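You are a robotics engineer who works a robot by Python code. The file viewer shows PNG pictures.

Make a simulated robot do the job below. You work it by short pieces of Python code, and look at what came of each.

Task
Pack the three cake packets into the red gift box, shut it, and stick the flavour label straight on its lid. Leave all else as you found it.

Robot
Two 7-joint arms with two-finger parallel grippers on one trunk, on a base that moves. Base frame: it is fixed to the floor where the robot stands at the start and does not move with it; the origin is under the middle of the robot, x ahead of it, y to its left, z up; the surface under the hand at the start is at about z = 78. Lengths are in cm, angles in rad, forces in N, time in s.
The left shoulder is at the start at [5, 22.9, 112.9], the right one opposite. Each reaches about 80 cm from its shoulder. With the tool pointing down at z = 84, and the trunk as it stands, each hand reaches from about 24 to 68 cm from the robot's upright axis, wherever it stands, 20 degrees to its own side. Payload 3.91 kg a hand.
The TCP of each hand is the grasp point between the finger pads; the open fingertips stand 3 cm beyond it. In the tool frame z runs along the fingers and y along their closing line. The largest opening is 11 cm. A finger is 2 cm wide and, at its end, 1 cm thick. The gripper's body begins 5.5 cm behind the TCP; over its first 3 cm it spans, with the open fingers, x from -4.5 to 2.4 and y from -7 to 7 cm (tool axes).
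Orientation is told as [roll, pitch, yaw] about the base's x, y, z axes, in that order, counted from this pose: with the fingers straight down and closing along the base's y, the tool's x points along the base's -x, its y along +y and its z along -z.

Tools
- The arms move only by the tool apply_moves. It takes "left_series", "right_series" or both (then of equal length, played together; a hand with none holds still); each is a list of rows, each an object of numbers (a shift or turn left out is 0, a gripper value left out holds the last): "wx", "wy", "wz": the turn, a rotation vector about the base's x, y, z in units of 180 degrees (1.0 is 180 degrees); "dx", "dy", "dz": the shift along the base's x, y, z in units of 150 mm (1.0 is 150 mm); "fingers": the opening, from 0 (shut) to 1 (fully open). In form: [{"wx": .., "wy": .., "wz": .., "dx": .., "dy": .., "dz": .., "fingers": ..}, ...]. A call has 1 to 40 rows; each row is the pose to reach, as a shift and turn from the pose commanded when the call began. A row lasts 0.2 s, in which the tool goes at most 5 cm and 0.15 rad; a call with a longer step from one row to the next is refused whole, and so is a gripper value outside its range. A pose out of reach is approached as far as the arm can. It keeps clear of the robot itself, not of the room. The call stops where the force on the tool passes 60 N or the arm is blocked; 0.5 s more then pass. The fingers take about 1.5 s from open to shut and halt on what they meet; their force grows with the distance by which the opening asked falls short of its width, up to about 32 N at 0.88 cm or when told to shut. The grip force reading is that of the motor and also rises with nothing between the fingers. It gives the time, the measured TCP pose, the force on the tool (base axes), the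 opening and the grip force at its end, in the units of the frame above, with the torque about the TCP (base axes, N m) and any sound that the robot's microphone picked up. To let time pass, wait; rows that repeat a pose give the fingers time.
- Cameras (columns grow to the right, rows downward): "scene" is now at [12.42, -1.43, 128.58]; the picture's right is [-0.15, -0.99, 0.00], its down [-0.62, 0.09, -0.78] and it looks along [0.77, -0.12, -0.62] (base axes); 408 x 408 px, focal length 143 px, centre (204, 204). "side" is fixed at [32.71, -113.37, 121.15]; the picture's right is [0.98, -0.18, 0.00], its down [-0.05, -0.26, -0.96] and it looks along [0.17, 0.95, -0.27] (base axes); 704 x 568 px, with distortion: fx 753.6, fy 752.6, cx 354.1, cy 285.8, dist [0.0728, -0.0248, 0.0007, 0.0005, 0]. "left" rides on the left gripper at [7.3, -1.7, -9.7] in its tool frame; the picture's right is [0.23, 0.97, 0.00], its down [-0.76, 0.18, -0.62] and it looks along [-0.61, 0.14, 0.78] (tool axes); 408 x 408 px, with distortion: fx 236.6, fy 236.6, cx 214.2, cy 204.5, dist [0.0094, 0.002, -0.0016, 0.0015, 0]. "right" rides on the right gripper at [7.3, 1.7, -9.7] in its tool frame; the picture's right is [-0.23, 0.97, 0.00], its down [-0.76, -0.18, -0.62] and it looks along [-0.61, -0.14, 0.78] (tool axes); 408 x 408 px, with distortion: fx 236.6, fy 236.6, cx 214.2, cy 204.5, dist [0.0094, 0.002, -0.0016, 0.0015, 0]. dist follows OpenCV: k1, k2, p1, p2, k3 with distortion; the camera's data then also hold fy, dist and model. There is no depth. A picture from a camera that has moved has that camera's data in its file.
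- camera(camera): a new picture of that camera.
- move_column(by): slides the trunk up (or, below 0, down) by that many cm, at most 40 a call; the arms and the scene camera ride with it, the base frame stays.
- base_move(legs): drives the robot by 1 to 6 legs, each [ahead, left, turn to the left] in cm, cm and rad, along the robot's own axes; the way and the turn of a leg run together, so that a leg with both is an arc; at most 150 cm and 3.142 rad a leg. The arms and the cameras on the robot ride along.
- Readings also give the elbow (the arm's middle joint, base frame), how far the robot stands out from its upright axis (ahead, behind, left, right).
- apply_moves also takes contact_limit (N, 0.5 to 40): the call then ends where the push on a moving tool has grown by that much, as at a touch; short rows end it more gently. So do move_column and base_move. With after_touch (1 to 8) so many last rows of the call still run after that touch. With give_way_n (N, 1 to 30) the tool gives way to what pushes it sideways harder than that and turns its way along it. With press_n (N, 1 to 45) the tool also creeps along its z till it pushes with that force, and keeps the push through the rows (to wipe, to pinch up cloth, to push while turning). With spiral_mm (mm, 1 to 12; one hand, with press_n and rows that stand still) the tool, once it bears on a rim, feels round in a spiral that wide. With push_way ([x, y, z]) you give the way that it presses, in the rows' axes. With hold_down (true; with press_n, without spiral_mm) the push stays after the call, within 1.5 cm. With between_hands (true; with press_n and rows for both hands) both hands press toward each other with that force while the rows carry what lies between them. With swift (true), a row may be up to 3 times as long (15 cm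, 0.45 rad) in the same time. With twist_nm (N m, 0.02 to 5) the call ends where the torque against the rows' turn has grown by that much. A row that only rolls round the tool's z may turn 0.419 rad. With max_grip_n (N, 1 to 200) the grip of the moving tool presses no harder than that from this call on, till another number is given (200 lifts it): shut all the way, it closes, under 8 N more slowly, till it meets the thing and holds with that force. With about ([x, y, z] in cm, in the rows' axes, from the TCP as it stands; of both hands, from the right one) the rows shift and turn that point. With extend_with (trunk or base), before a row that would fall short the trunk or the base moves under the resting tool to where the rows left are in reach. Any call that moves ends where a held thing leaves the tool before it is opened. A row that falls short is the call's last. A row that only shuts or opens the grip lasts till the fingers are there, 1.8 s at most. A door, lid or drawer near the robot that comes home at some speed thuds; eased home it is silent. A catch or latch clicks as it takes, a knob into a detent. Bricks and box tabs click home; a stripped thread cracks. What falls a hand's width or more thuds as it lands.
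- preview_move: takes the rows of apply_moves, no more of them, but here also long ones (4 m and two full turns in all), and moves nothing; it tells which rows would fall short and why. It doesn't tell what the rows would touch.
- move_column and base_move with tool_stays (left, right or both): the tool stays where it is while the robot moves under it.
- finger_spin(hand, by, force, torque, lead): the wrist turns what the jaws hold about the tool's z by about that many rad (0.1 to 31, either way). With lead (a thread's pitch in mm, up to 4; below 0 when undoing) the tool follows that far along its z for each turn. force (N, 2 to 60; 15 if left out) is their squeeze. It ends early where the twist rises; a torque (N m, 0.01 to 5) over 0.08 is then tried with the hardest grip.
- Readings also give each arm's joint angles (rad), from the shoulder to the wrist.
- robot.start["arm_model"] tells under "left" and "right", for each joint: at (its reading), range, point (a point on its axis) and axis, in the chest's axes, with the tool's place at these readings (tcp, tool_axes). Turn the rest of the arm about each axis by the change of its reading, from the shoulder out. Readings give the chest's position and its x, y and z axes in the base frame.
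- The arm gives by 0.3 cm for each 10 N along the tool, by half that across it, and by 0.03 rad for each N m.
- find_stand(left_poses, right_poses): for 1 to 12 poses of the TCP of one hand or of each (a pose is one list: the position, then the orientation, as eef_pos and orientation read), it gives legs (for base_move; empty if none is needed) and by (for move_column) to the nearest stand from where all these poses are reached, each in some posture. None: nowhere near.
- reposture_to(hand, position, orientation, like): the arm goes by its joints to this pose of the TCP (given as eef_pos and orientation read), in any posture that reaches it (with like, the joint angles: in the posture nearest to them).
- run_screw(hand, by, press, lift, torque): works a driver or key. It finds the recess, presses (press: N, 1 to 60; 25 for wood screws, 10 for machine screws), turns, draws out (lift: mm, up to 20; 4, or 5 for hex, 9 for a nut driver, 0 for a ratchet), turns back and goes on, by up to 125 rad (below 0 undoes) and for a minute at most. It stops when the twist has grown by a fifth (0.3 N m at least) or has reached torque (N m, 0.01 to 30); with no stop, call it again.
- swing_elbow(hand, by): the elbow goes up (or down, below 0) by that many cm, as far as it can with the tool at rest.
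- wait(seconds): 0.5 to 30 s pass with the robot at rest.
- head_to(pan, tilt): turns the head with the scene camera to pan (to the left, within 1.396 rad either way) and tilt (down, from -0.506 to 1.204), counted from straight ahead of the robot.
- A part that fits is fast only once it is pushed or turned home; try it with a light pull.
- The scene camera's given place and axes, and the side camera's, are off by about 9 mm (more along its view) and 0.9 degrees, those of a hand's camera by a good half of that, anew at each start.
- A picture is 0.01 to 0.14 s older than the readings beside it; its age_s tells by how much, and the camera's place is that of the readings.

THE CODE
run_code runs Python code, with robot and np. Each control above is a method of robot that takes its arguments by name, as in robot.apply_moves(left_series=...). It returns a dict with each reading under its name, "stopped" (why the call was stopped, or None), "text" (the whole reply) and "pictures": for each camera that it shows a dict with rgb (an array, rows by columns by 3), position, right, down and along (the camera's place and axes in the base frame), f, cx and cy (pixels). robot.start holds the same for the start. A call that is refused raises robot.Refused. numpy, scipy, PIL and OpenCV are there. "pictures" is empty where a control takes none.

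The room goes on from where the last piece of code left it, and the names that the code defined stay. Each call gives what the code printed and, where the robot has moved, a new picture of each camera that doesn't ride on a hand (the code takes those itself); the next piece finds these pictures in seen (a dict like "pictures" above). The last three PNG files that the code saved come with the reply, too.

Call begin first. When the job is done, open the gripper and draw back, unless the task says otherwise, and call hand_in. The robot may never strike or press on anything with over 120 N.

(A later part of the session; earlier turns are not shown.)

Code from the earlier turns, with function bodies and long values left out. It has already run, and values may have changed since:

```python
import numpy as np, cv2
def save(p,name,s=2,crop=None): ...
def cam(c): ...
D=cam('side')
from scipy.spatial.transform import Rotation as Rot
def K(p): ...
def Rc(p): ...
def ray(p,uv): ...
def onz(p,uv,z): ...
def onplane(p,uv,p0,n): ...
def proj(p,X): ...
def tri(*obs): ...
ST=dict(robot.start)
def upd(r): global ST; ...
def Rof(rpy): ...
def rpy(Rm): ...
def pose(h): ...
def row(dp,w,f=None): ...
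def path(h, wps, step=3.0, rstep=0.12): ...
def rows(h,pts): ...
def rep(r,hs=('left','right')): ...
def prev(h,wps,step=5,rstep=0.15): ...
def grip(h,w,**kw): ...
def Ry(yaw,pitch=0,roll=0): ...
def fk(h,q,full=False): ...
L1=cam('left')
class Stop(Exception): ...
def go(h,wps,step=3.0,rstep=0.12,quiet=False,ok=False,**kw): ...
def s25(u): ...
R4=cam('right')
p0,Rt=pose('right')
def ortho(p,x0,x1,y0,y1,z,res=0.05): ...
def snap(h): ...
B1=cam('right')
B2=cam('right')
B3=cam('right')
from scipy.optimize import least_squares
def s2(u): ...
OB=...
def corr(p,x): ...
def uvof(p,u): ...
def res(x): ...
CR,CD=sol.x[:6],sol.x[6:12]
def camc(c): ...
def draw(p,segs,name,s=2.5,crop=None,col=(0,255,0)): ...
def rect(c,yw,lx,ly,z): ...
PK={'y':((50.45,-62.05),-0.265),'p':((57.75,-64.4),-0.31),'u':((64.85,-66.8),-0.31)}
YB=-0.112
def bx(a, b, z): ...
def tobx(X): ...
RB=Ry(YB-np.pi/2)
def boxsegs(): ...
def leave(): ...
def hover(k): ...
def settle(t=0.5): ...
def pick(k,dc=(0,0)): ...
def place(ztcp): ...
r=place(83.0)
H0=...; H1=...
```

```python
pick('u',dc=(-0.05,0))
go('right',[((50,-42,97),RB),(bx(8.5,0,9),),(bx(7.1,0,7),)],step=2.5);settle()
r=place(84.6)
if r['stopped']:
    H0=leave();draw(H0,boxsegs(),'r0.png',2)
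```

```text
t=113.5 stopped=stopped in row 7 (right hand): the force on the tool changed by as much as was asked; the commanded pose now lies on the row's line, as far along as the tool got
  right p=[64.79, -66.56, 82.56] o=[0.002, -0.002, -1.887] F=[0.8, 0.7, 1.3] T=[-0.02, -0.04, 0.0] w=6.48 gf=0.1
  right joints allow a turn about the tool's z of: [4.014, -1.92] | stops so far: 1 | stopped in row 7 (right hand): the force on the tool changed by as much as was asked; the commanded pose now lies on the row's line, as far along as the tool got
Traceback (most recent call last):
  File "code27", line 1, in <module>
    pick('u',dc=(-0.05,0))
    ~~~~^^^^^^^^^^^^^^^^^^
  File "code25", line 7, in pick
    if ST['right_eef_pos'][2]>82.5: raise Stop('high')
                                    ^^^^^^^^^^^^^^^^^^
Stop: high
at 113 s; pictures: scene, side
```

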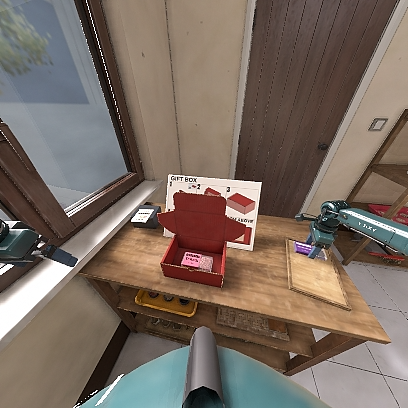

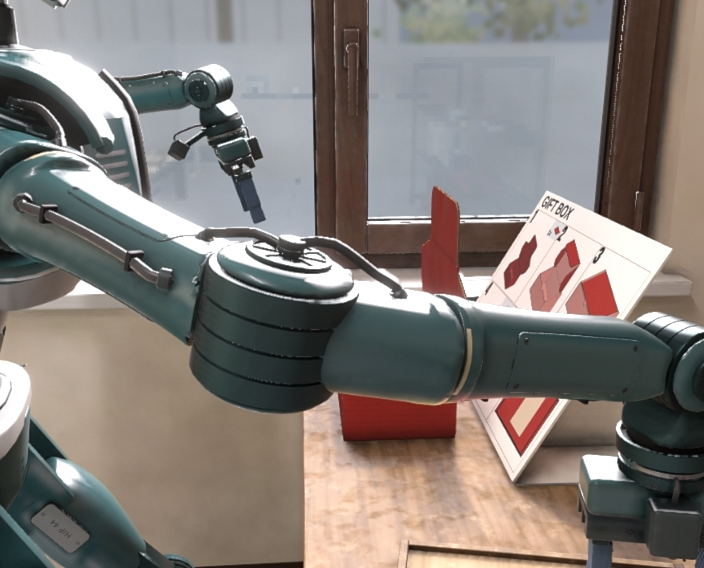

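```python
p,_=pose('right')
go('right',[(p+[0,0,0.3],),(p+[-0.25,0.05,0.3],)],quiet=True);settle()
r=go('right',[((p[0]-0.25,p[1]+0.05,82.15),)],step=0.2,contact_limit=3.5,ok=True)
save(cam('right'),'r.png',2)
```

```text
t=115.8 stopped=None
  right p=[64.09, -66.41, 82.24] o=[0.001, -0.002, -1.887] F=[0.7, 0.6, 0.1] T=[0.0, -0.01, 0.0] w=6.48 gf=0.0
  right joints allow a turn about the tool's z of: [4.014, -1.92] | stops so far: 1
at 116 s; pictures: scene, side, r.png
```

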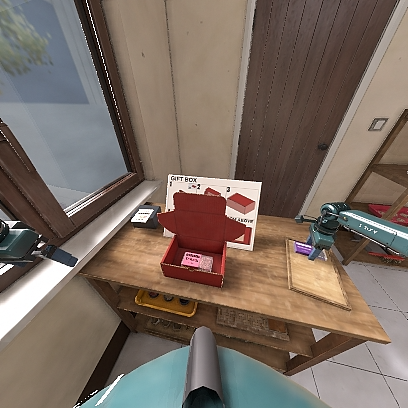

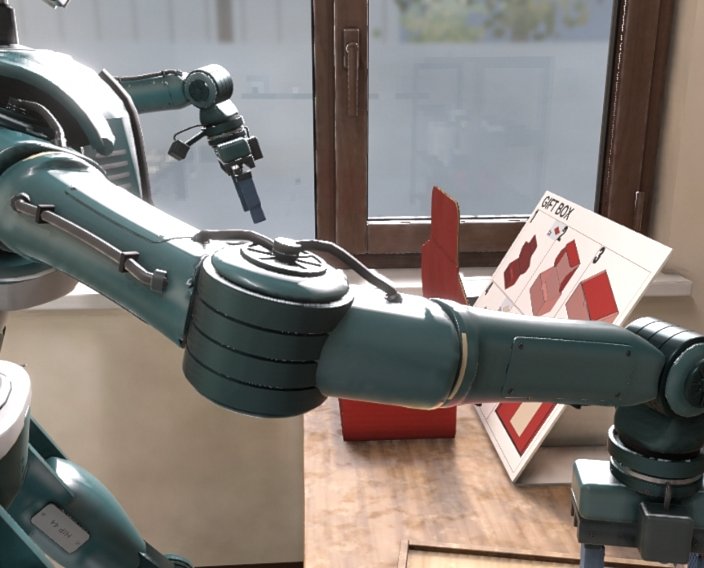

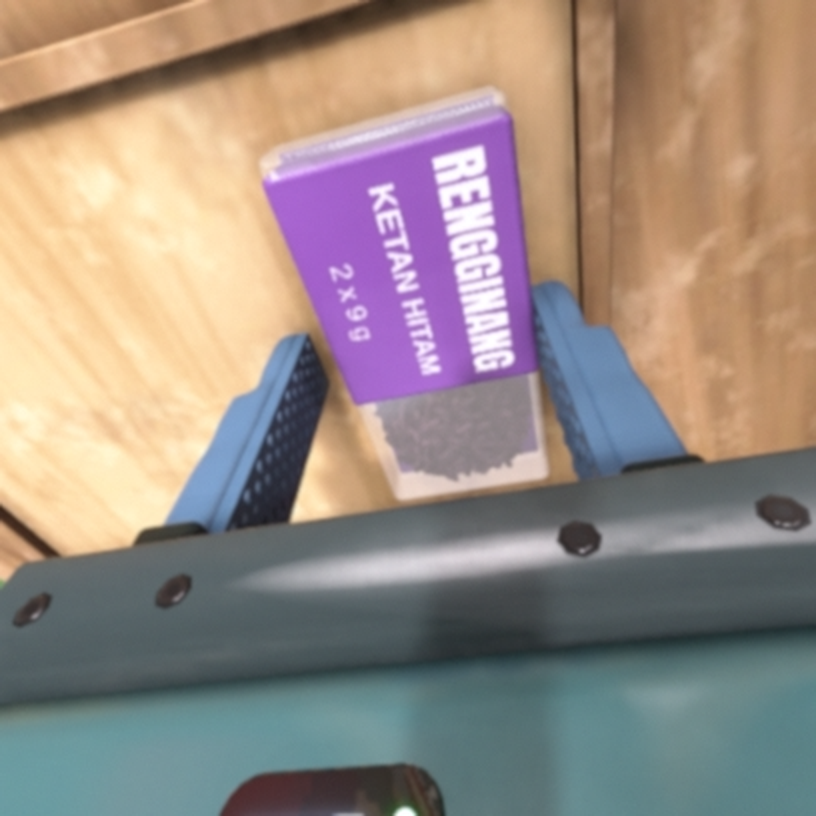

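```python
grip('right',0,max_grip_n=5);settle()
p,_=pose('right')
go('right',[(p+[0,0,4],)],step=1,quiet=True)
go('right',[(p+[-2,2,12],)],step=2)
assert 5.2<ST['right_grip_width']<6
go('right',[((50,-42,97),RB),(bx(8.5,0,9),),(bx(7.1,0,7),)],step=2.5);settle()
r=place(84.6)
if r['stopped']:
    H0=leave();draw(H0,boxsegs(),'r0.png',2)
```

```text
t=116.8 stopped=None
  right p=[64.08, -66.42, 82.23] o=[0.001, -0.002, -1.887] F=[-0.1, -0.7, -0.3] T=[0.02, -0.05, 0.04] w=5.57 gf=3.5
  right joints allow a turn about the tool's z of: [4.014, -1.92] | stops so far: 1
t=120.0 stopped=None
  right p=[61.91, -64.5, 94.54] o=[0.002, -0.002, -1.889] F=[1.0, 0.7, 0.0] T=[0.0, 0.01, 0.01] w=5.57 gf=4.2
  right joints allow a turn about the tool's z of: [3.84, -2.094] | stops so far: 1
t=124.8 stopped=None
  right p=[54.64, -18.97, 92.81] o=[-0.005, 0.006, -1.673] F=[-0.6, 0.3, -0.4] T=[0.04, 0.02, 0.0] w=5.57 gf=3.5
  right joints allow a turn about the tool's z of: [3.142, -2.793] | stops so far: 1
t=129.7 stopped=stopped in row 10 (right hand): the force on the tool changed by as much as was asked; the commanded pose now lies on the row's line, as far along as the tool got
  right p=[54.98, -19.27, 84.5] o=[0.006, 0.0, -1.682] F=[0.1, 0.1, 0.1] T=[0.0, -0.01, 0.0] w=5.57 gf=3.6
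  right joints allow a turn about the tool's z of: [3.491, -2.793] | stops so far: 1 | stopped in row 10 (right hand): the force on the tool changed by as much as was asked; the commanded pose now lies on the row's line, as far along as the tool got
t=130.2 stopped=None
  right p=[55.02, -19.27, 84.5] o=[0.006, 0.0, -1.682] F=[-0.1, -0.4, 0.4] T=[0.01, 0.0, 0.0] w=6.75 gf=0.1
  right joints allow a turn about the tool's z of: [3.491, -2.793] | stops so far: 1
at 133 s; pictures: scene, side, r0.png
```

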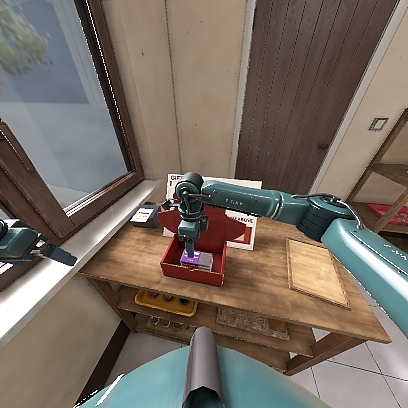

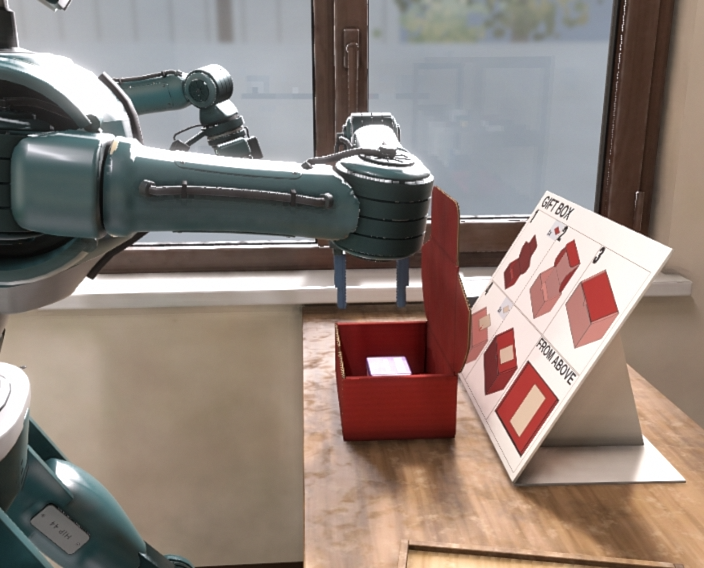

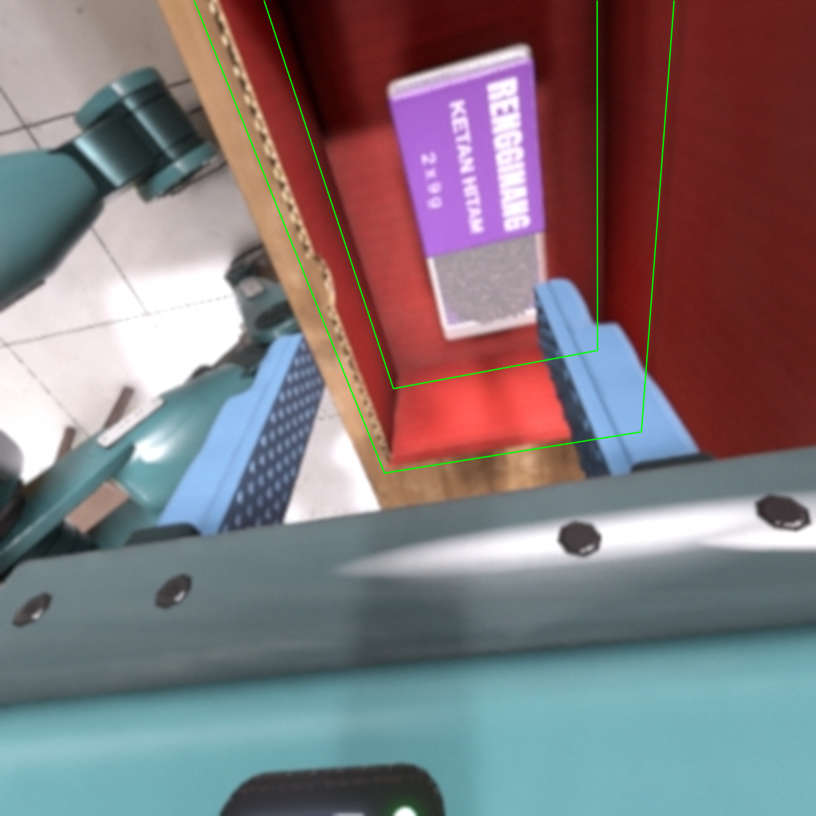

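```python
go('right',[(bx(14,-8,12),),((44,-42,101),Ry(-0.9,-0.2))])
x,y,hd=ST['robot x, y, heading'];tg=bx(53,-4,0);print(tg)
def base_to(tg,h,**kw):
    x,y,hd=ST['robot x, y, heading'];dth=h-hd
    d=np.array([tg[0]-x,tg[1]-y]);c,s=np.cos(h),np.sin(h)
    legs=[]
    if abs(dth)>0.01: legs.append([0,0,float(dth)])
    else: c,s=np.cos(hd),np.sin(hd)
    legs.append([float(c*d[0]+s*d[1]),float(-s*d[0]+c*d[1]),0])
    r=upd(robot.base_move(legs=legs,**kw));rep(r);print(r['robot x, y, heading'],r['stands out'],r['left_elbow'],r['right_elbow']);return r
base_to(tg,YB)
upd(robot.head_to(pan=0.05,tilt=0.6));
```

```text
t=135.4 stopped=None
  right p=[44.16, -41.88, 100.98] o=[-0.003, -0.199, -0.902] F=[0.0, -0.3, 1.2] T=[-0.01, 0.01, 0.03] w=6.75 gf=0.1
  right joints allow a turn about the tool's z of: [3.665, -2.269] | stops so far: 1
[  8.415 -18.101  86.15 ]
t=137.6 stopped=None
  left p=[45.08, 15.83, 102.03] o=[0.002, -0.299, -0.114] F=[-0.4, -0.2, -0.3] T=[0.04, 0.0, 0.01] w=11.01 gf=0.1
  right p=[39.71, -40.78, 100.93] o=[-0.005, -0.199, -1.103] F=[0.5, 1.3, 1.3] T=[0.02, 0.02, 0.01] w=6.75 gf=0.1
  stops so far: 1
[8.09, -18.32, -0.112] [38.9, 29.5, 60.2, 51.3] [16.52, 35.14, 115.82] [29.77, -65.94, 117.15]
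at 139 s; pictures: scene, side
```

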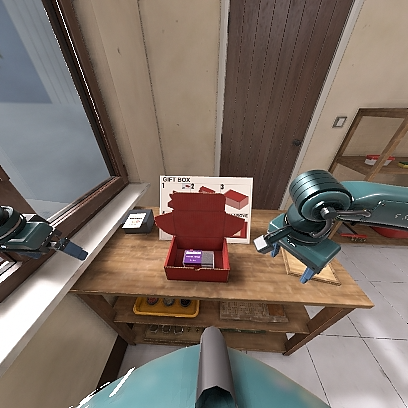

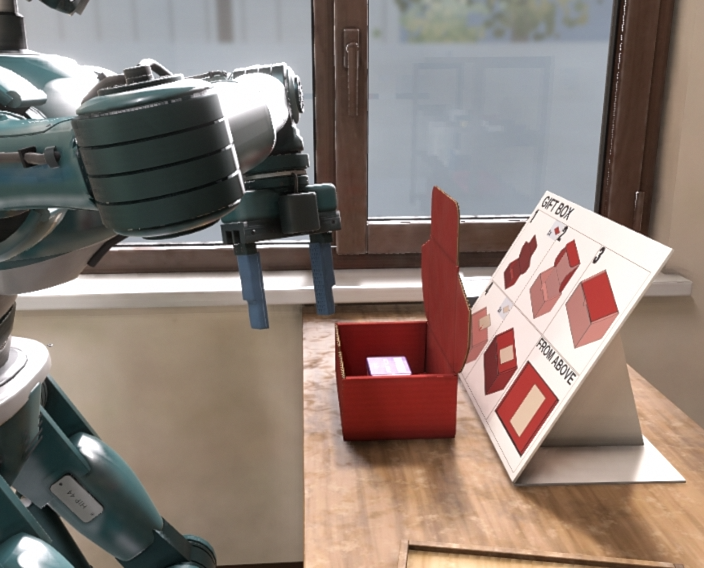

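```python
CMD={}
def meas(h): return np.array(ST[h+'_eef_pos'],float),Rof(ST[h+'_orientation'])
def pose(h): return CMD[h] if h in CMD else meas(h)
def track(h,pt,r,gain=0.3):
    pm,Rm=meas(h)
    if r['stopped'] or 'out of reach' in r['text'] or np.linalg.norm(pm-pt[0])>0.8: CMD[h]=(pm,Rm);return
    g=gain if np.linalg.norm(r[h+'_ft_force'])<3 else 0
    CMD[h]=(pt[0]+g*(pm-pt[0]),Rot.from_rotvec(g*Rot.from_matrix(Rm@pt[1].T).as_rotvec()).as_matrix()@pt[1])
def run(L=None,Rr=None,ok=False,quiet=False,**kw):
    S_={k:list(v) for k,v in(('left',L),('right',Rr)) if v}
    n=max(len(v) for v in S_.values())
    for k in S_: S_[k]+= [S_[k][-1]]*(n-len(S_[k]))
    for i in range(0,n,40):
        r=upd(robot.apply_moves(**{k+'_series':rows(k,v[i:i+40]) for k,v in S_.items()},**kw))
        for k,v in S_.items(): track(k,v[i:i+40][-1],r)
        bad=r['stopped'] or 'out of reach' in r['text'] or 'leant' in r['text']
        if bad: break
    if not quiet or bad or 'sound' in r['text'] or 'heard' in r['text']: rep(r,tuple(S_))
    if bad and not ok: raise Stop('stopped')
    return r
def go(h,wps,step=3.0,rstep=0.12,**kw):
    pts=path(h,wps,step,rstep)
    return run(L=pts,**kw) if h=='left' else run(Rr=pts,**kw)
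_base_to=base_to
def base_to(tg,h,**kw):
    r=_base_to(tg,h,**kw);CMD.clear();return r
def bv(a,b,z): return bx(a,b,z)-bx(0,0,0)
def TR(z,x):
    # tool z (along fingers) and tool x (camera side), in box axes a,b,z
    z=bv(*z);z/=np.linalg.norm(z);x=bv(*x);x=x-z*(x@z);x/=np.linalg.norm(x)
    return np.array([x,np.cross(z,x),z]).T
def tip(p,Rm,d=3.0): return (np.array(p)-Rm[:,2]*d,Rm)
go('left',[(bx(13,14,16),Ry(YB-0.45,-0.35))]);settle()
LA=cam('left');save(LA,'l1.png',2.5);print(ST['left_elbow'],ST['left_joint angles'])
go('left',[(bx(11,3,15),Ry(YB-0.2,-0.6))]);settle()
LB=cam('left');save(LB,'l2.png',2.5);print(ST['left_elbow'],ST['left_joint angles'])
```

```text
t=140.7 stopped=None
  left p=[50.16, -4.8, 102.1] o=[0.003, -0.349, -0.559] F=[0.1, 0.7, -0.9] T=[0.01, 0.01, -0.01] w=11.01 gf=0.0
  left joints allow a turn about the tool's z of: [3.665, -2.269] | stops so far: 1
[37.51, 26.07, 110.66] [1.365, 0.967, -1.11, 2.253, 1.408, -1.627, 0.78]
t=142.5 stopped=None
  left p=[51.03, -15.72, 101.22] o=[-0.003, -0.604, -0.31] F=[-0.3, 0.1, 0.7] T=[0.0, -0.03, -0.01] w=11.01 gf=0.1
  left joints allow a turn about the tool's z of: [4.712, -1.92] | stops so far: 1
[43.96, 16.67, 109.36] [1.363, 0.588, -1.269, 2.253, 0.949, -1.7, 1.318]
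at 143 s; pictures: scene, side, l1.png, l2.png
```

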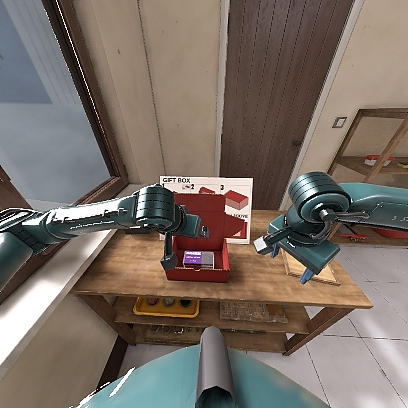

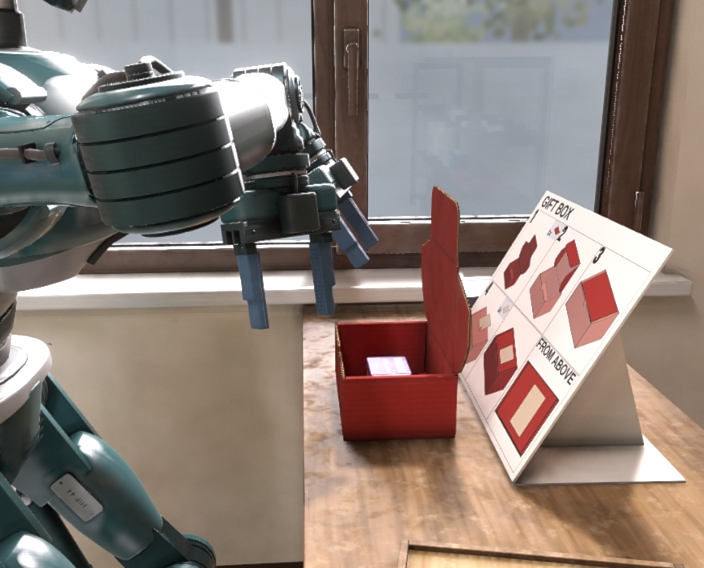

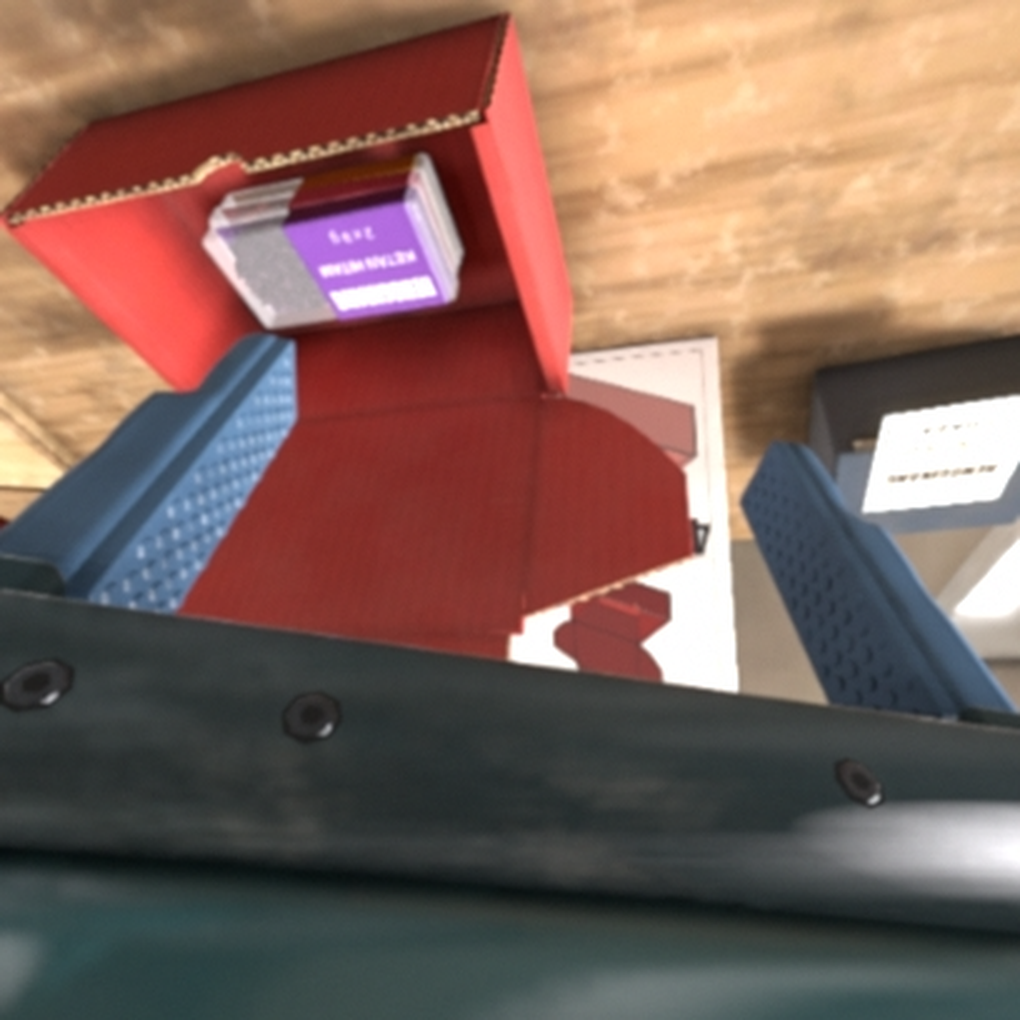

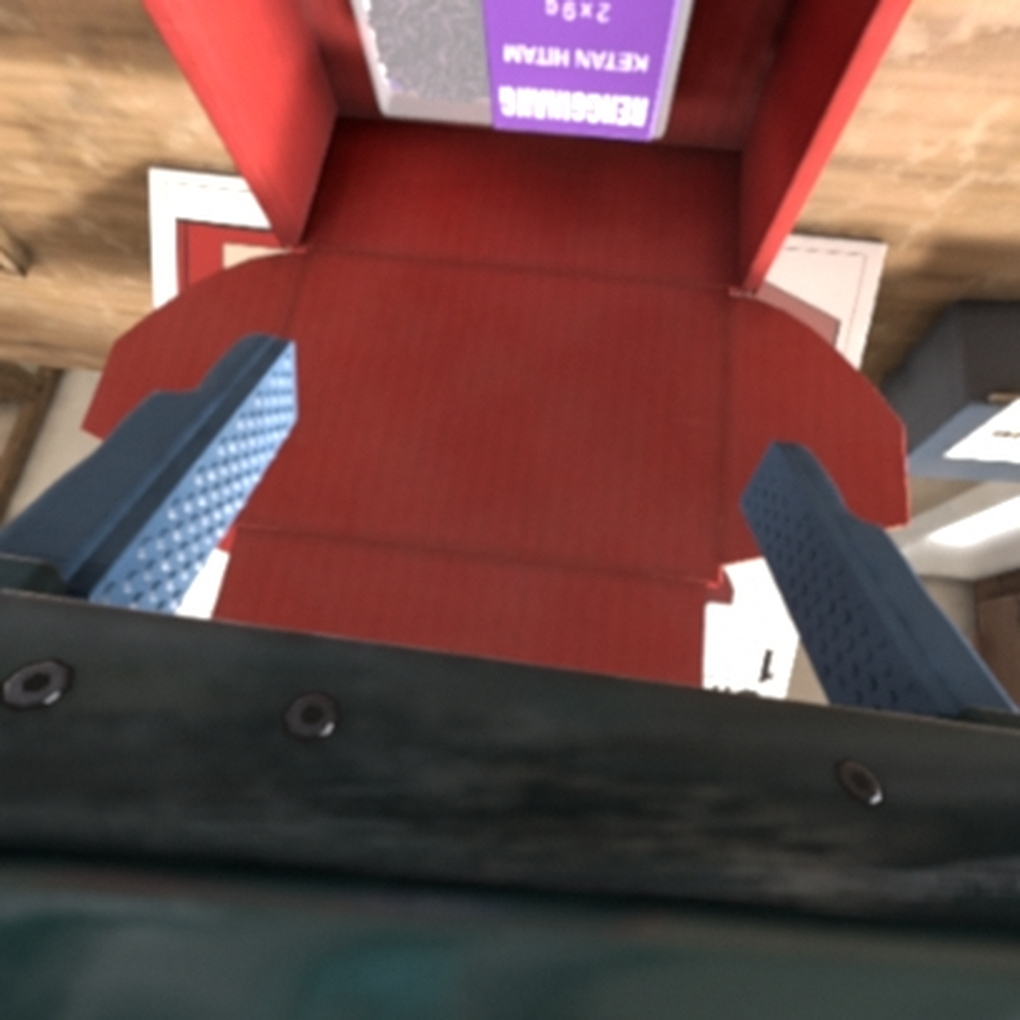

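```python
OB.pop('inBR',None)
OB['FRt']+=[(LA,(0,213))];OB['FRb']+=[(LA,(92,124))];OB['FLt']+=[(LA,(490,116))];OB['FLb']+=[(LA,(510,14))]
OB['BLt']+=[(LA,(567,393)),(LB,(757,291))];OB['BRt']+=[(LB,(281,246))]
OB['cardBR']+=[(LB,(150,168))];OB['c1']+=[(LB,(176,219))];OB['l1']+=[(LB,(223,244))]
OB['w1']+=[(LB,(113,345))];OB['w2']+=[(LB,(82,427))];OB['lidR']+=[(LB,(236,527))];OB['inBL']+=[(LA,(519,302)),(LB,(742,152))]
OB['cardBL']=[(LA,(717,339)),(LB,(887,244)),(B1,(909,290)),(B3,(934,399))]
OB['v1']=[(LA,(684,468)),(LB,(905,428)),(B2,(985,235))]
OB['v2']=[(LA,(694,553)),(LB,(908,523)),(B2,(999,322))]
OB['lidL']=[(LA,(522,632)),(LB,(720,583))]
OB['labFR']=[(L1,(440,250)),(LA,(884,414))]
OB['labBR']=[(L1,(402,414)),(LA,(863,512)),(LB,(945,457))]
OB['labBL']=[(L1,(555,455)),(LA,(992,503))]
OB['dispFR']=[(L1,(407,174)),(LA,(817,371)),(LB,(957,301))]
names=list(OB)
def isL(p): return any(p is q for q in (LA,LB,L1))
X0=np.array([tri(*[(p,uvof(p,u)) for p,u in OB[n]])[0] for n in names])
def tipres(cx,h,p_,Rt_,pic,obs):
    o=[]
    for (x,y),u in obs: o+=list((proj(corr(pic,cx),p_+Rt_@np.array([x,y,3]))[0]-np.array(s25(u)))*0.4)
    return o
pl,Rl=meas('left')
def res(x):
    cr,cd,cl=x[:6],x[6:12],x[12:18];X=x[18:].reshape(-1,3);o=[]
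    for n,Xn in zip(names,X):
        for p,u in OB[n]: o+=list(proj(corr(p,cd if p is D else cl if isL(p) else cr),Xn)[0]-np.array(uvof(p,u)))
    o+=list(cr[:3]/0.3)+list(cr[3:]/0.006)+list(cd[:3]/0.7)+list(cd[3:]/0.01)+list(cl[:3]/0.3)+list(cl[3:]/0.006)
    o+=tipres(cr,'right',p0,Rt,R4,[((1,-5.5),(297,435)),((-1,-5.5),(331,495)),((1,5.5),(767,336)),((-1,5.5),(765,412))])
    o+=tipres(cl,'left',pl,Rl,LB,[((1,-5.5),(294,342)),((-1,-5.5),(297,417)),((1,5.5),(774,442)),((-1,5.5),(741,502))])
    return np.array(o)
sol=least_squares(res,np.r_[CR,CD,np.zeros(6),X0.ravel()],loss='soft_l1')
CR,CD,CL=sol.x[:6],sol.x[6:12],sol.x[12:18]
print(CR,CD,CL,np.sqrt(np.mean(res(sol.x)**2)),res(sol.x)[-16:]/0.4)
PT=dict(zip(names,sol.x[18:].reshape(-1,3)))
for n in names: print(n,PT[n].round(2),tobx(PT[n]).round(2))
```

```text
[ 0.334  0.028  0.126 -0.005  0.003  0.008] [-0.189  0.109  0.169 -0.005 -0.004 -0.002] [-0.205 -0.106  0.55  -0.006 -0.    -0.009] 0.9497503735736966 [-0.167 -3.276  0.297 -1.734 -4.594 -2.163 -3.834 -0.732  0.249  1.624
 -0.04   3.842 -1.172  0.458 -2.305  2.373]
FRt [ 46.67 -29.13  86.08] [ 13.76 -10.68  -0.07]
FRb [ 46.76 -29.05  78.05] [ 13.67 -10.6   -8.1 ]
FLt [49.27 -7.51 86.13] [13.58 11.09 -0.02]
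FLb [49.23 -7.54 78.37] [13.62 11.06 -7.78]
BRt [ 60.41 -30.69  86.24] [ -0.08 -10.69   0.09]
BRb [ 60.5  -30.58  77.79] [ -0.16 -10.58  -8.36]
BLt [63.09 -9.13 86.09] [-0.33 11.03 -0.06]
cardBR [ 63.29 -42.77  78.39] [ -4.28 -22.38  -7.76]
c1 [ 64.7  -41.34  80.62] [ -5.53 -20.8   -5.53]
c2 [ 68.46 -41.8   87.2 ] [ -9.32 -20.84   1.05]
l1 [ 65.53 -38.61  81.54] [ -6.05 -17.99  -4.61]
l2 [ 66.18 -34.45  81.41] [ -6.23 -13.79  -4.74]
l3 [ 68.29 -38.98  86.29] [ -8.83 -18.06   0.14]
w1 [ 59.77 -36.58  92.24] [ -0.1  -16.62   6.09]
w2 [ 59.79 -36.53  96.34] [ -0.12 -16.57  10.19]
lidR [ 60.89 -29.41  99.54] [-0.41 -9.37 13.39]
inBL [ 61.94 -10.3   79.4 ] [ 0.68  9.73 -6.75]
ya [ 47.35 -62.3   80.15] [  9.37 -43.57  -6.  ]
yb [ 52.8  -63.83  80.19] [  3.78 -44.48  -5.96]
yd [ 54.59 -57.55  80.04] [  2.7  -38.04  -6.11]
pa [ 54.67 -64.5   80.07] [  1.85 -44.94  -6.08]
pb [ 59.89 -66.13  80.49] [ -3.52 -45.97  -5.66]
ua [ 61.72 -66.75  80.51] [ -5.41 -46.39  -5.64]
yf [ 51.41 -68.13  80.15] [  4.68 -48.91  -6.  ]
ye [ 46.2  -66.61  79.96] [ 10.03 -47.98  -6.19]
yc [ 49.19 -56.13  79.82] [  8.23 -37.23  -6.33]
cardBL [68.48 -1.23 78.58] [-4.8  19.48 -7.57]
v1 [63.63 -3.27 92.01] [-0.21 16.91  5.86]
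v2 [63.7  -3.23 96.26] [-0.27 16.96 10.11]
lidL [ 62.87 -10.36  99.57] [-0.25  9.78 13.42]
labFR [70.45  6.86 85.29] [-5.86 27.74 -0.86]
labBR [80.05  6.61 85.59] [-15.43  28.56  -0.56]
labBL [82.54 14.85 84.25] [-16.98  37.03  -1.9 ]
dispFR [73.63  4.75 78.12] [-9.26 25.99 -8.03]
at 143 s; pictures: none, as the robot has not moved
```

```python
BO=bx(-0.1,0.19,-0.05);print(BO)
RLtop=TR((0,0,-1),(0,1,0))
go('left',[(bx(11,6,24.5),Ry(YB-0.9,-0.2),3.5),(bx(5,5.5,25.5),RLtop,3.5),(bx(0,5.5,25.0),None,3.5)]);settle()
print(ST['left_elbow'],ST['left_joint angles'])
def lidsegs(phi=90,thR=0,thL=0,thF=0):
    ph=np.radians(phi);e=np.array([np.cos(ph),0,np.sin(ph)]);n=np.array([np.sin(ph),0,-np.cos(ph)]);bb=np.array([0,1.,0]);o=np.array([0.0,0,0.05])
    sg=[[o+bb*9.6,o+bb*9.6+e*13.35,o-bb*9.6+e*13.35,o-bb*9.6,o+bb*9.6]]
    for s,th in((-1,thR),(1,thL)):
        t=np.radians(th);d=s*bb*np.cos(t)+n*np.sin(t)
        sg.append([o+s*bb*9.6+e*ss+d*r for ss,r in[(0.3,0),(0.5,1.6),(1.5,3.6),(3.4,5.6),(5.95,7.15),(10.1,7.15),(12.8,0)]])
    t=np.radians(thF);d=e*np.cos(t)+n*np.sin(t)
    sg.append([o+e*13.35+bb*b+d*r for b,r in[(9,0),(9,4.8),(8.3,6.3),(6.8,7),(-6.8,7),(-8.3,6.3),(-9,4.8),(-9,0)]])
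    return [[bx(*q) for q in s] for s in sg]
def boxsegs():
    return [[bx(0,10.87,0),bx(13.8,10.87,0),bx(13.8,-10.87,0),bx(0,-10.87,0),bx(0,10.87,0)],[bx(13.8,10.87,-8.1),bx(13.8,-10.87,-8.1),bx(0,-10.87,-8.1)]]
draw(corr(LB,CL),lidsegs()+boxsegs(),'l2.png',2.5)
draw(camc('side'),lidsegs()+boxsegs(),'d.png',3,(300,100,560,460))
draw(camc('left'),lidsegs()+boxsegs(),'l.png',2)
```

```text
[ 61.651 -19.872  86.1  ]
t=146.4 stopped=None
  left p=[62.24, -14.43, 111.01] o=[-0.005, 0.005, -1.683] F=[0.0, 0.4, -0.2] T=[0.0, -0.02, -0.01] w=3.54 gf=0.1
  left joints allow a turn about the tool's z of: [2.269, -4.014] | stops so far: 1
[45.64, 8.89, 122.87] [1.864, 0.333, -1.525, 1.208, 1.784, -1.803, -0.667]
at 147 s; pictures: scene, side, l2.png, d.png, l.png
```

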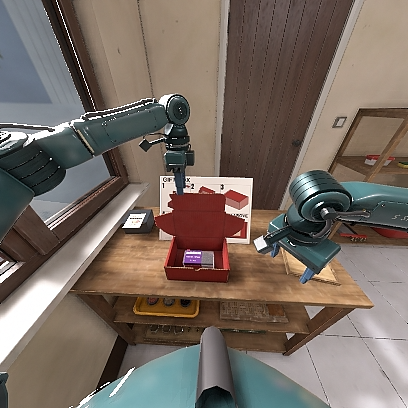

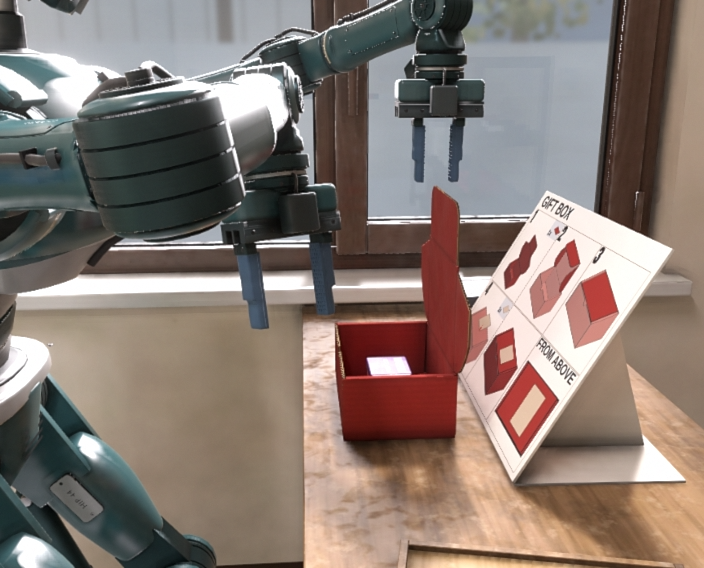

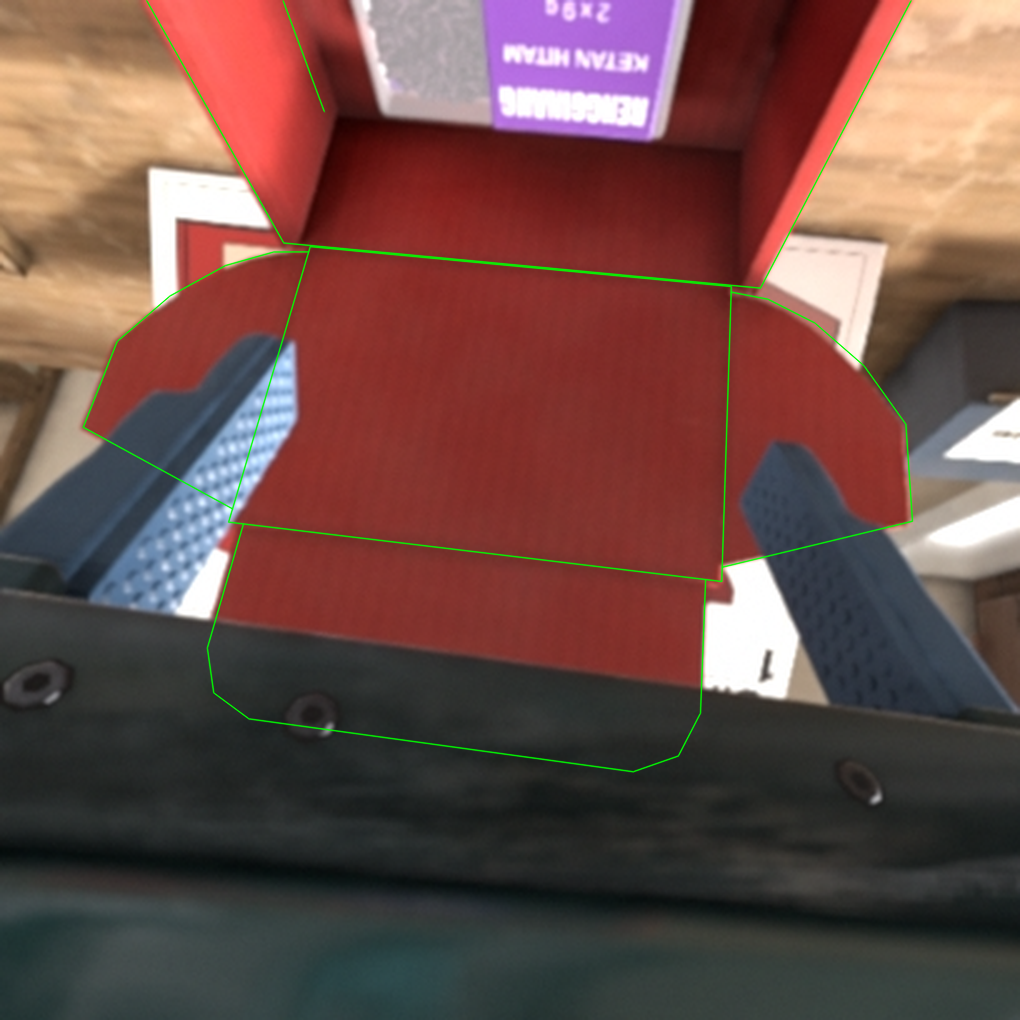

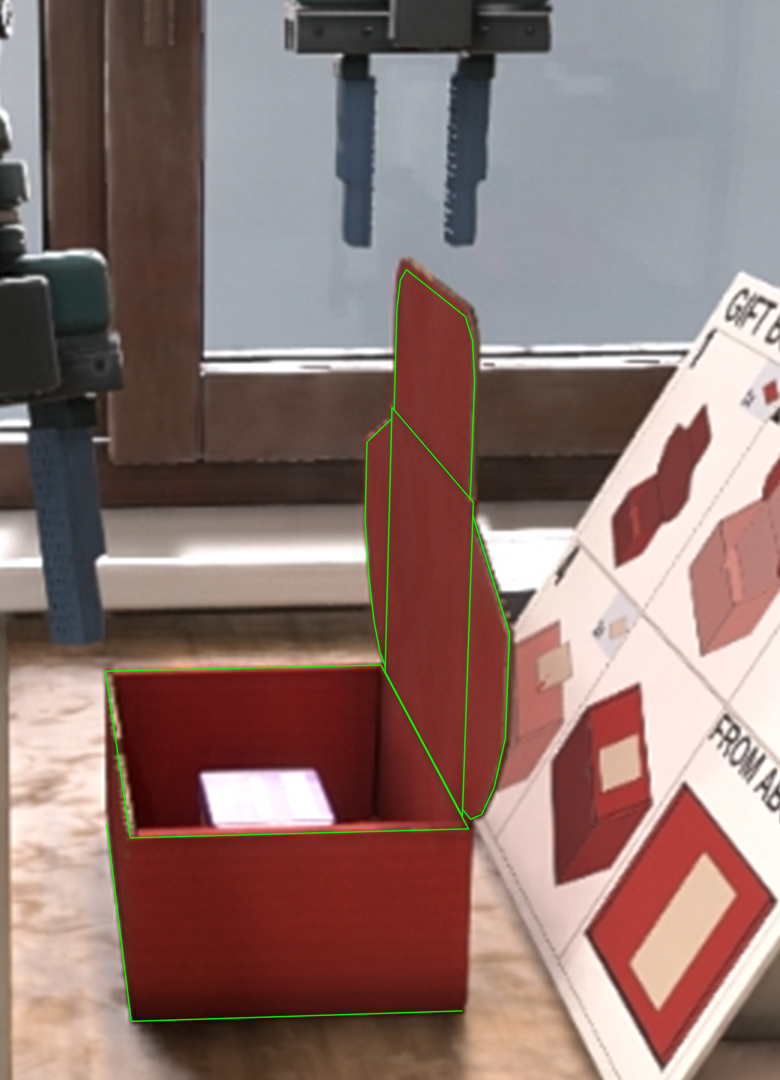

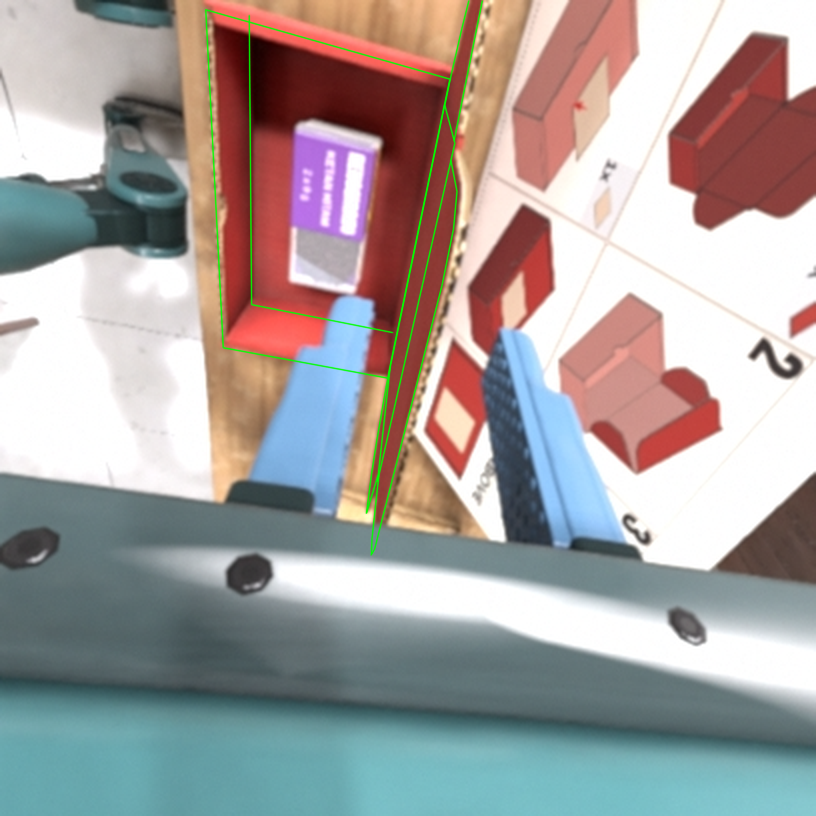

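```python
go('left',[(bx(-0.1,5.5,17.5),)],step=1.5,quiet=True)
go('left',[(bx(-0.1,5.5,15.5),)],step=0.5,contact_limit=4)
grip('left',0,max_grip_n=15)
r=settle(1);rep(r,('left',))
# right hand: fingers pointing down and to the left, camera to the front, closing line in the b-z plane
RRw=TR((0.0,0.72,-0.69),(1,0,0))
wp=[(bx(12,-24,13),TR((-0.1,0.3,-0.9),(1,0.3,0)),0),(bx(4,-24,11.5),RRw,0),((bx(-2.2,-22,10.5)),RRw,0)]
prev('right',wp)
go('right',wp);settle()
print(ST['right_elbow'],ST['right_joint angles'])
draw(camc('side'),lidsegs()+boxsegs(),'d.png',3,(300,100,560,460))
draw(camc('left'),lidsegs()+boxsegs(),'l.png',2)
draw(camc('right'),lidsegs()+boxsegs(),'r.png',2)
```

```text
t=149.3 stopped=None
  left p=[62.35, -14.57, 101.7] o=[0.0, 0.004, -1.681] F=[1.5, 0.6, 3.5] T=[-0.03, 0.03, -0.04] w=3.54 gf=0.1
  left joints allow a turn about the tool's z of: [2.269, -3.665] | stops so far: 1
t=151.3 stopped=None
  left p=[62.4, -14.4, 101.8] o=[0.005, 0.001, -1.681] F=[0.2, -0.9, 3.6] T=[0.0, 0.0, -0.02] w=0.26 gf=17.4
  left joints allow a turn about the tool's z of: [2.269, -3.665] | stops so far: 1
t=152.3 stopped=None
  left p=[62.4, -14.39, 101.8] o=[0.005, 0.001, -1.681] F=[-0.4, -1.6, 3.6] T=[-0.04, 0.0, -0.05] w=0.26 gf=17.1
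  stops so far: 1
every row is in reach
t=156.2 stopped=None
  right p=[61.06, -41.96, 96.41] o=[0.806, -0.002, -0.108] F=[0.5, -0.2, -0.6] T=[0.03, 0.02, 0.01] w=1.28 gf=0.0
  right joints allow a turn about the tool's z of: [6.283, -0.175] | stops so far: 1
[30.9, -64.63, 108.5] [1.325, 0.799, -1.297, 1.311, -1.028, 1.264, -2.759]
at 157 s; pictures: scene, side, d.png, l.png, r.png
```

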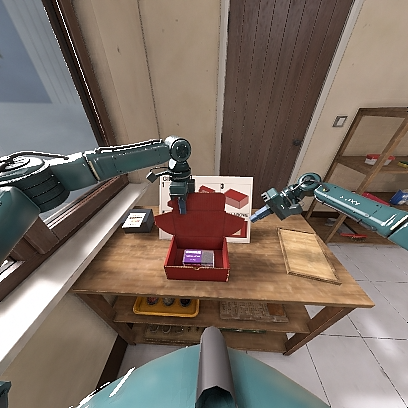

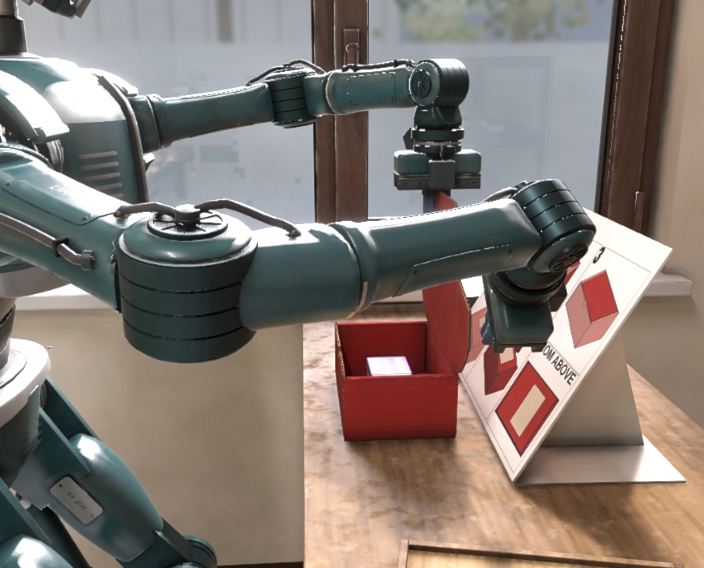

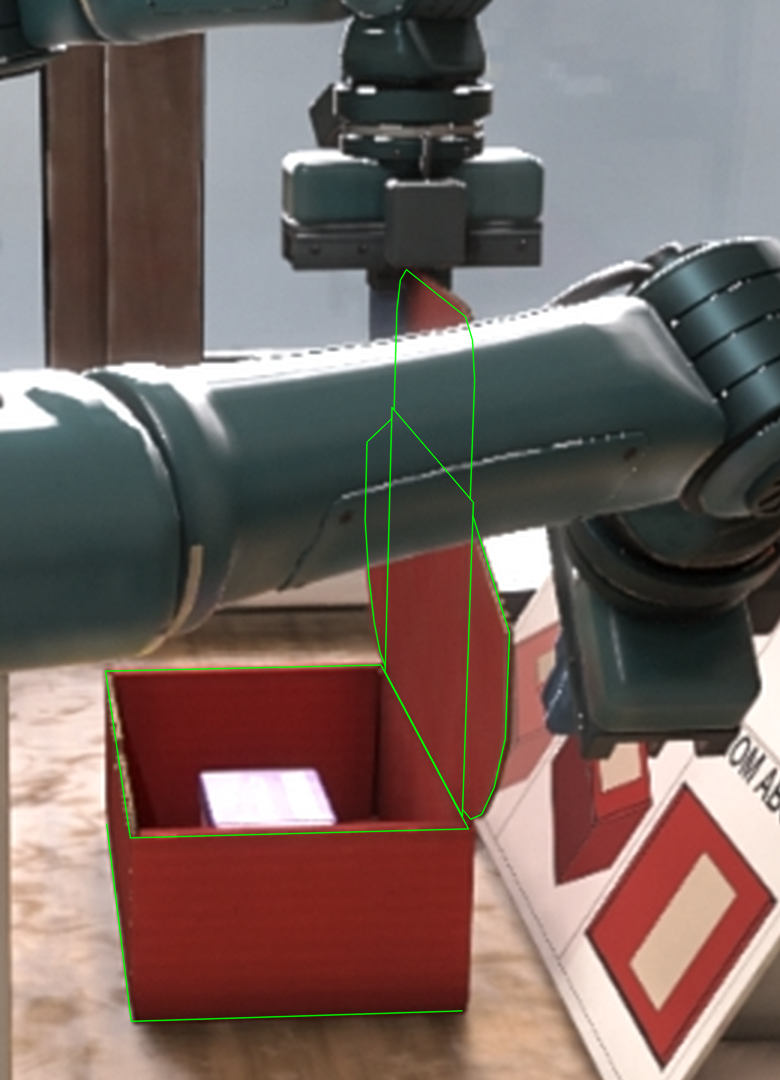

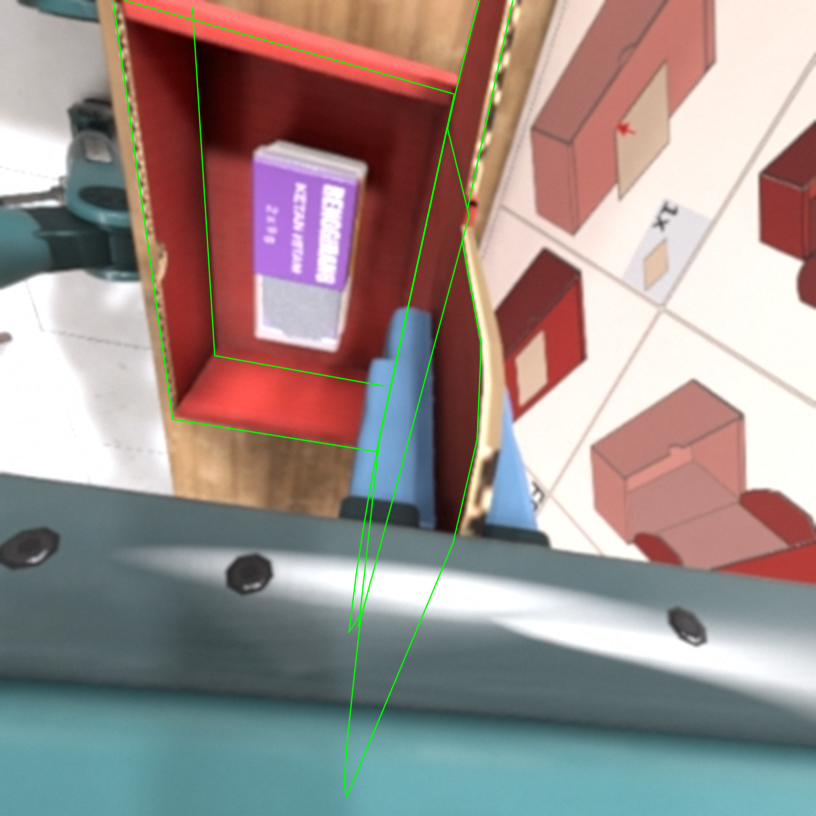

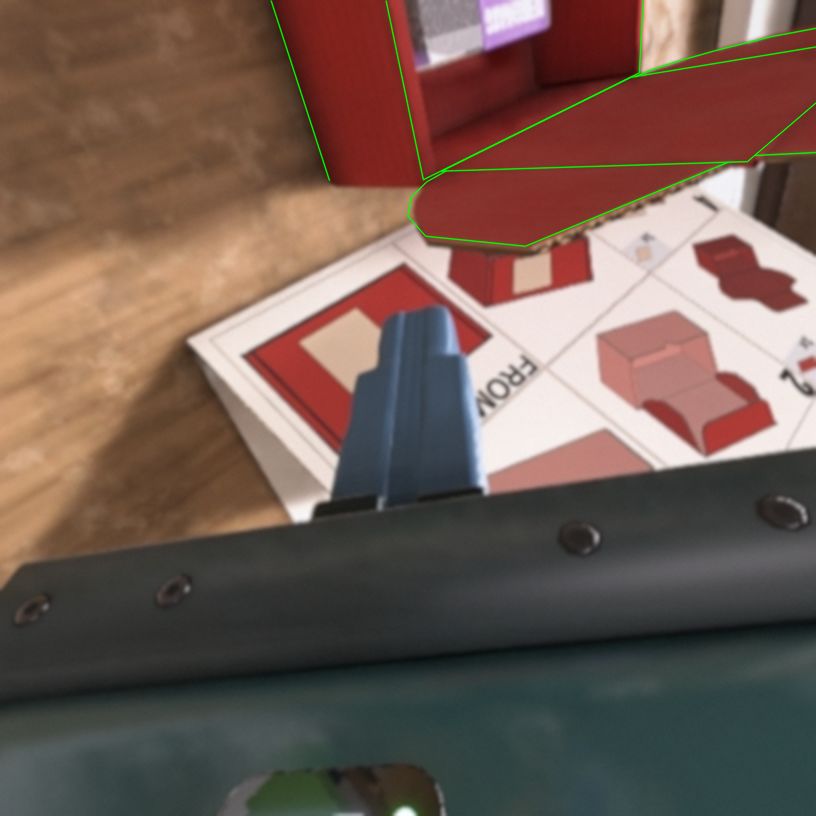

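```python
def wingtip(th,s=-1,r=5.0,z=7.3,off=0):
    t=np.radians(th);d=np.array([np.sin(t),s*np.cos(t)]);n=np.array([-np.cos(t),s*np.sin(t)])
    c=np.array([-0.1,s*9.6])+r*d+(0.15+off)*n
    k=np.clip((th-90)/10,-1,1)
    return bx(c[0]+k*1.0,c[1]+s*0.69,z)
go('right',[tip(bx(-2.2,-15.3,7.3),RRw)],step=1.5,quiet=True)
go('right',[tip(wingtip(t),RRw) for t in range(0,61,5)],step=0.8)
settle();rep(ST)
draw(camc('right'),lidsegs(thR=60)+boxsegs(),'r1.png',2)
go('right',[tip(wingtip(t),RRw) for t in range(65,111,5)],step=0.8)
settle(1);rep(ST)
draw(camc('right'),lidsegs(thR=110)+boxsegs(),'r2.png',2)
go('right',[tip(bx(5,-13,7.3),RRw),tip(bx(4,-19,8),RRw)],step=1)
settle(1)
W1=camc('right');draw(W1,lidsegs(thR=90)+boxsegs(),'r3.png',2)
```

```text
t=161.1 stopped=None
  right p=[56.69, -34.52, 95.43] o=[0.806, -0.005, -0.119] F=[-0.1, -0.5, 1.4] T=[0.04, 0.03, -0.02] w=0.0 gf=24.7
  right joints allow a turn about the tool's z of: [6.283, -0.524] | stops so far: 1
t=161.6 stopped=None
  left p=[62.33, -14.36, 101.7] o=[0.002, 0.003, -1.689] F=[-1.5, 1.1, 3.0] T=[-0.05, 0.02, -0.25] w=0.26 gf=17.1
  right p=[56.7, -34.53, 95.42] o=[0.807, -0.002, -0.118] F=[0.5, -2.1, 2.1] T=[0.02, 0.0, -0.01] w=0.0 gf=24.7
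  stops so far: 1
t=163.9 stopped=None
  right p=[54.69, -30.14, 95.51] o=[0.805, -0.001, -0.117] F=[0.5, -1.9, 0.2] T=[-0.02, -0.01, 0.02] w=0.0 gf=24.5
  right joints allow a turn about the tool's z of: [6.283, -0.698] | stops so far: 1
t=165.0 stopped=None
  left p=[62.37, -14.34, 101.7] o=[0.002, 0.003, -1.687] F=[-0.1, 1.2, 3.2] T=[-0.01, 0.04, -0.18] w=0.26 gf=17.3
  right p=[54.73, -30.1, 95.52] o=[0.801, -0.001, -0.119] F=[-0.1, -2.0, -1.5] T=[-0.05, 0.02, 0.0] w=0.0 gf=25.0
  stops so far: 1
t=167.8 stopped=None
  right p=[55.28, -40.42, 96.19] o=[0.806, -0.001, -0.108] F=[0.3, -0.5, 0.5] T=[0.01, 0.0, 0.0] w=0.0 gf=24.8
  right joints allow a turn about the tool's z of: [6.283, -0.349] | stops so far: 1
at 169 s; pictures: scene, side, r1.png, r2.png, r3.png
```

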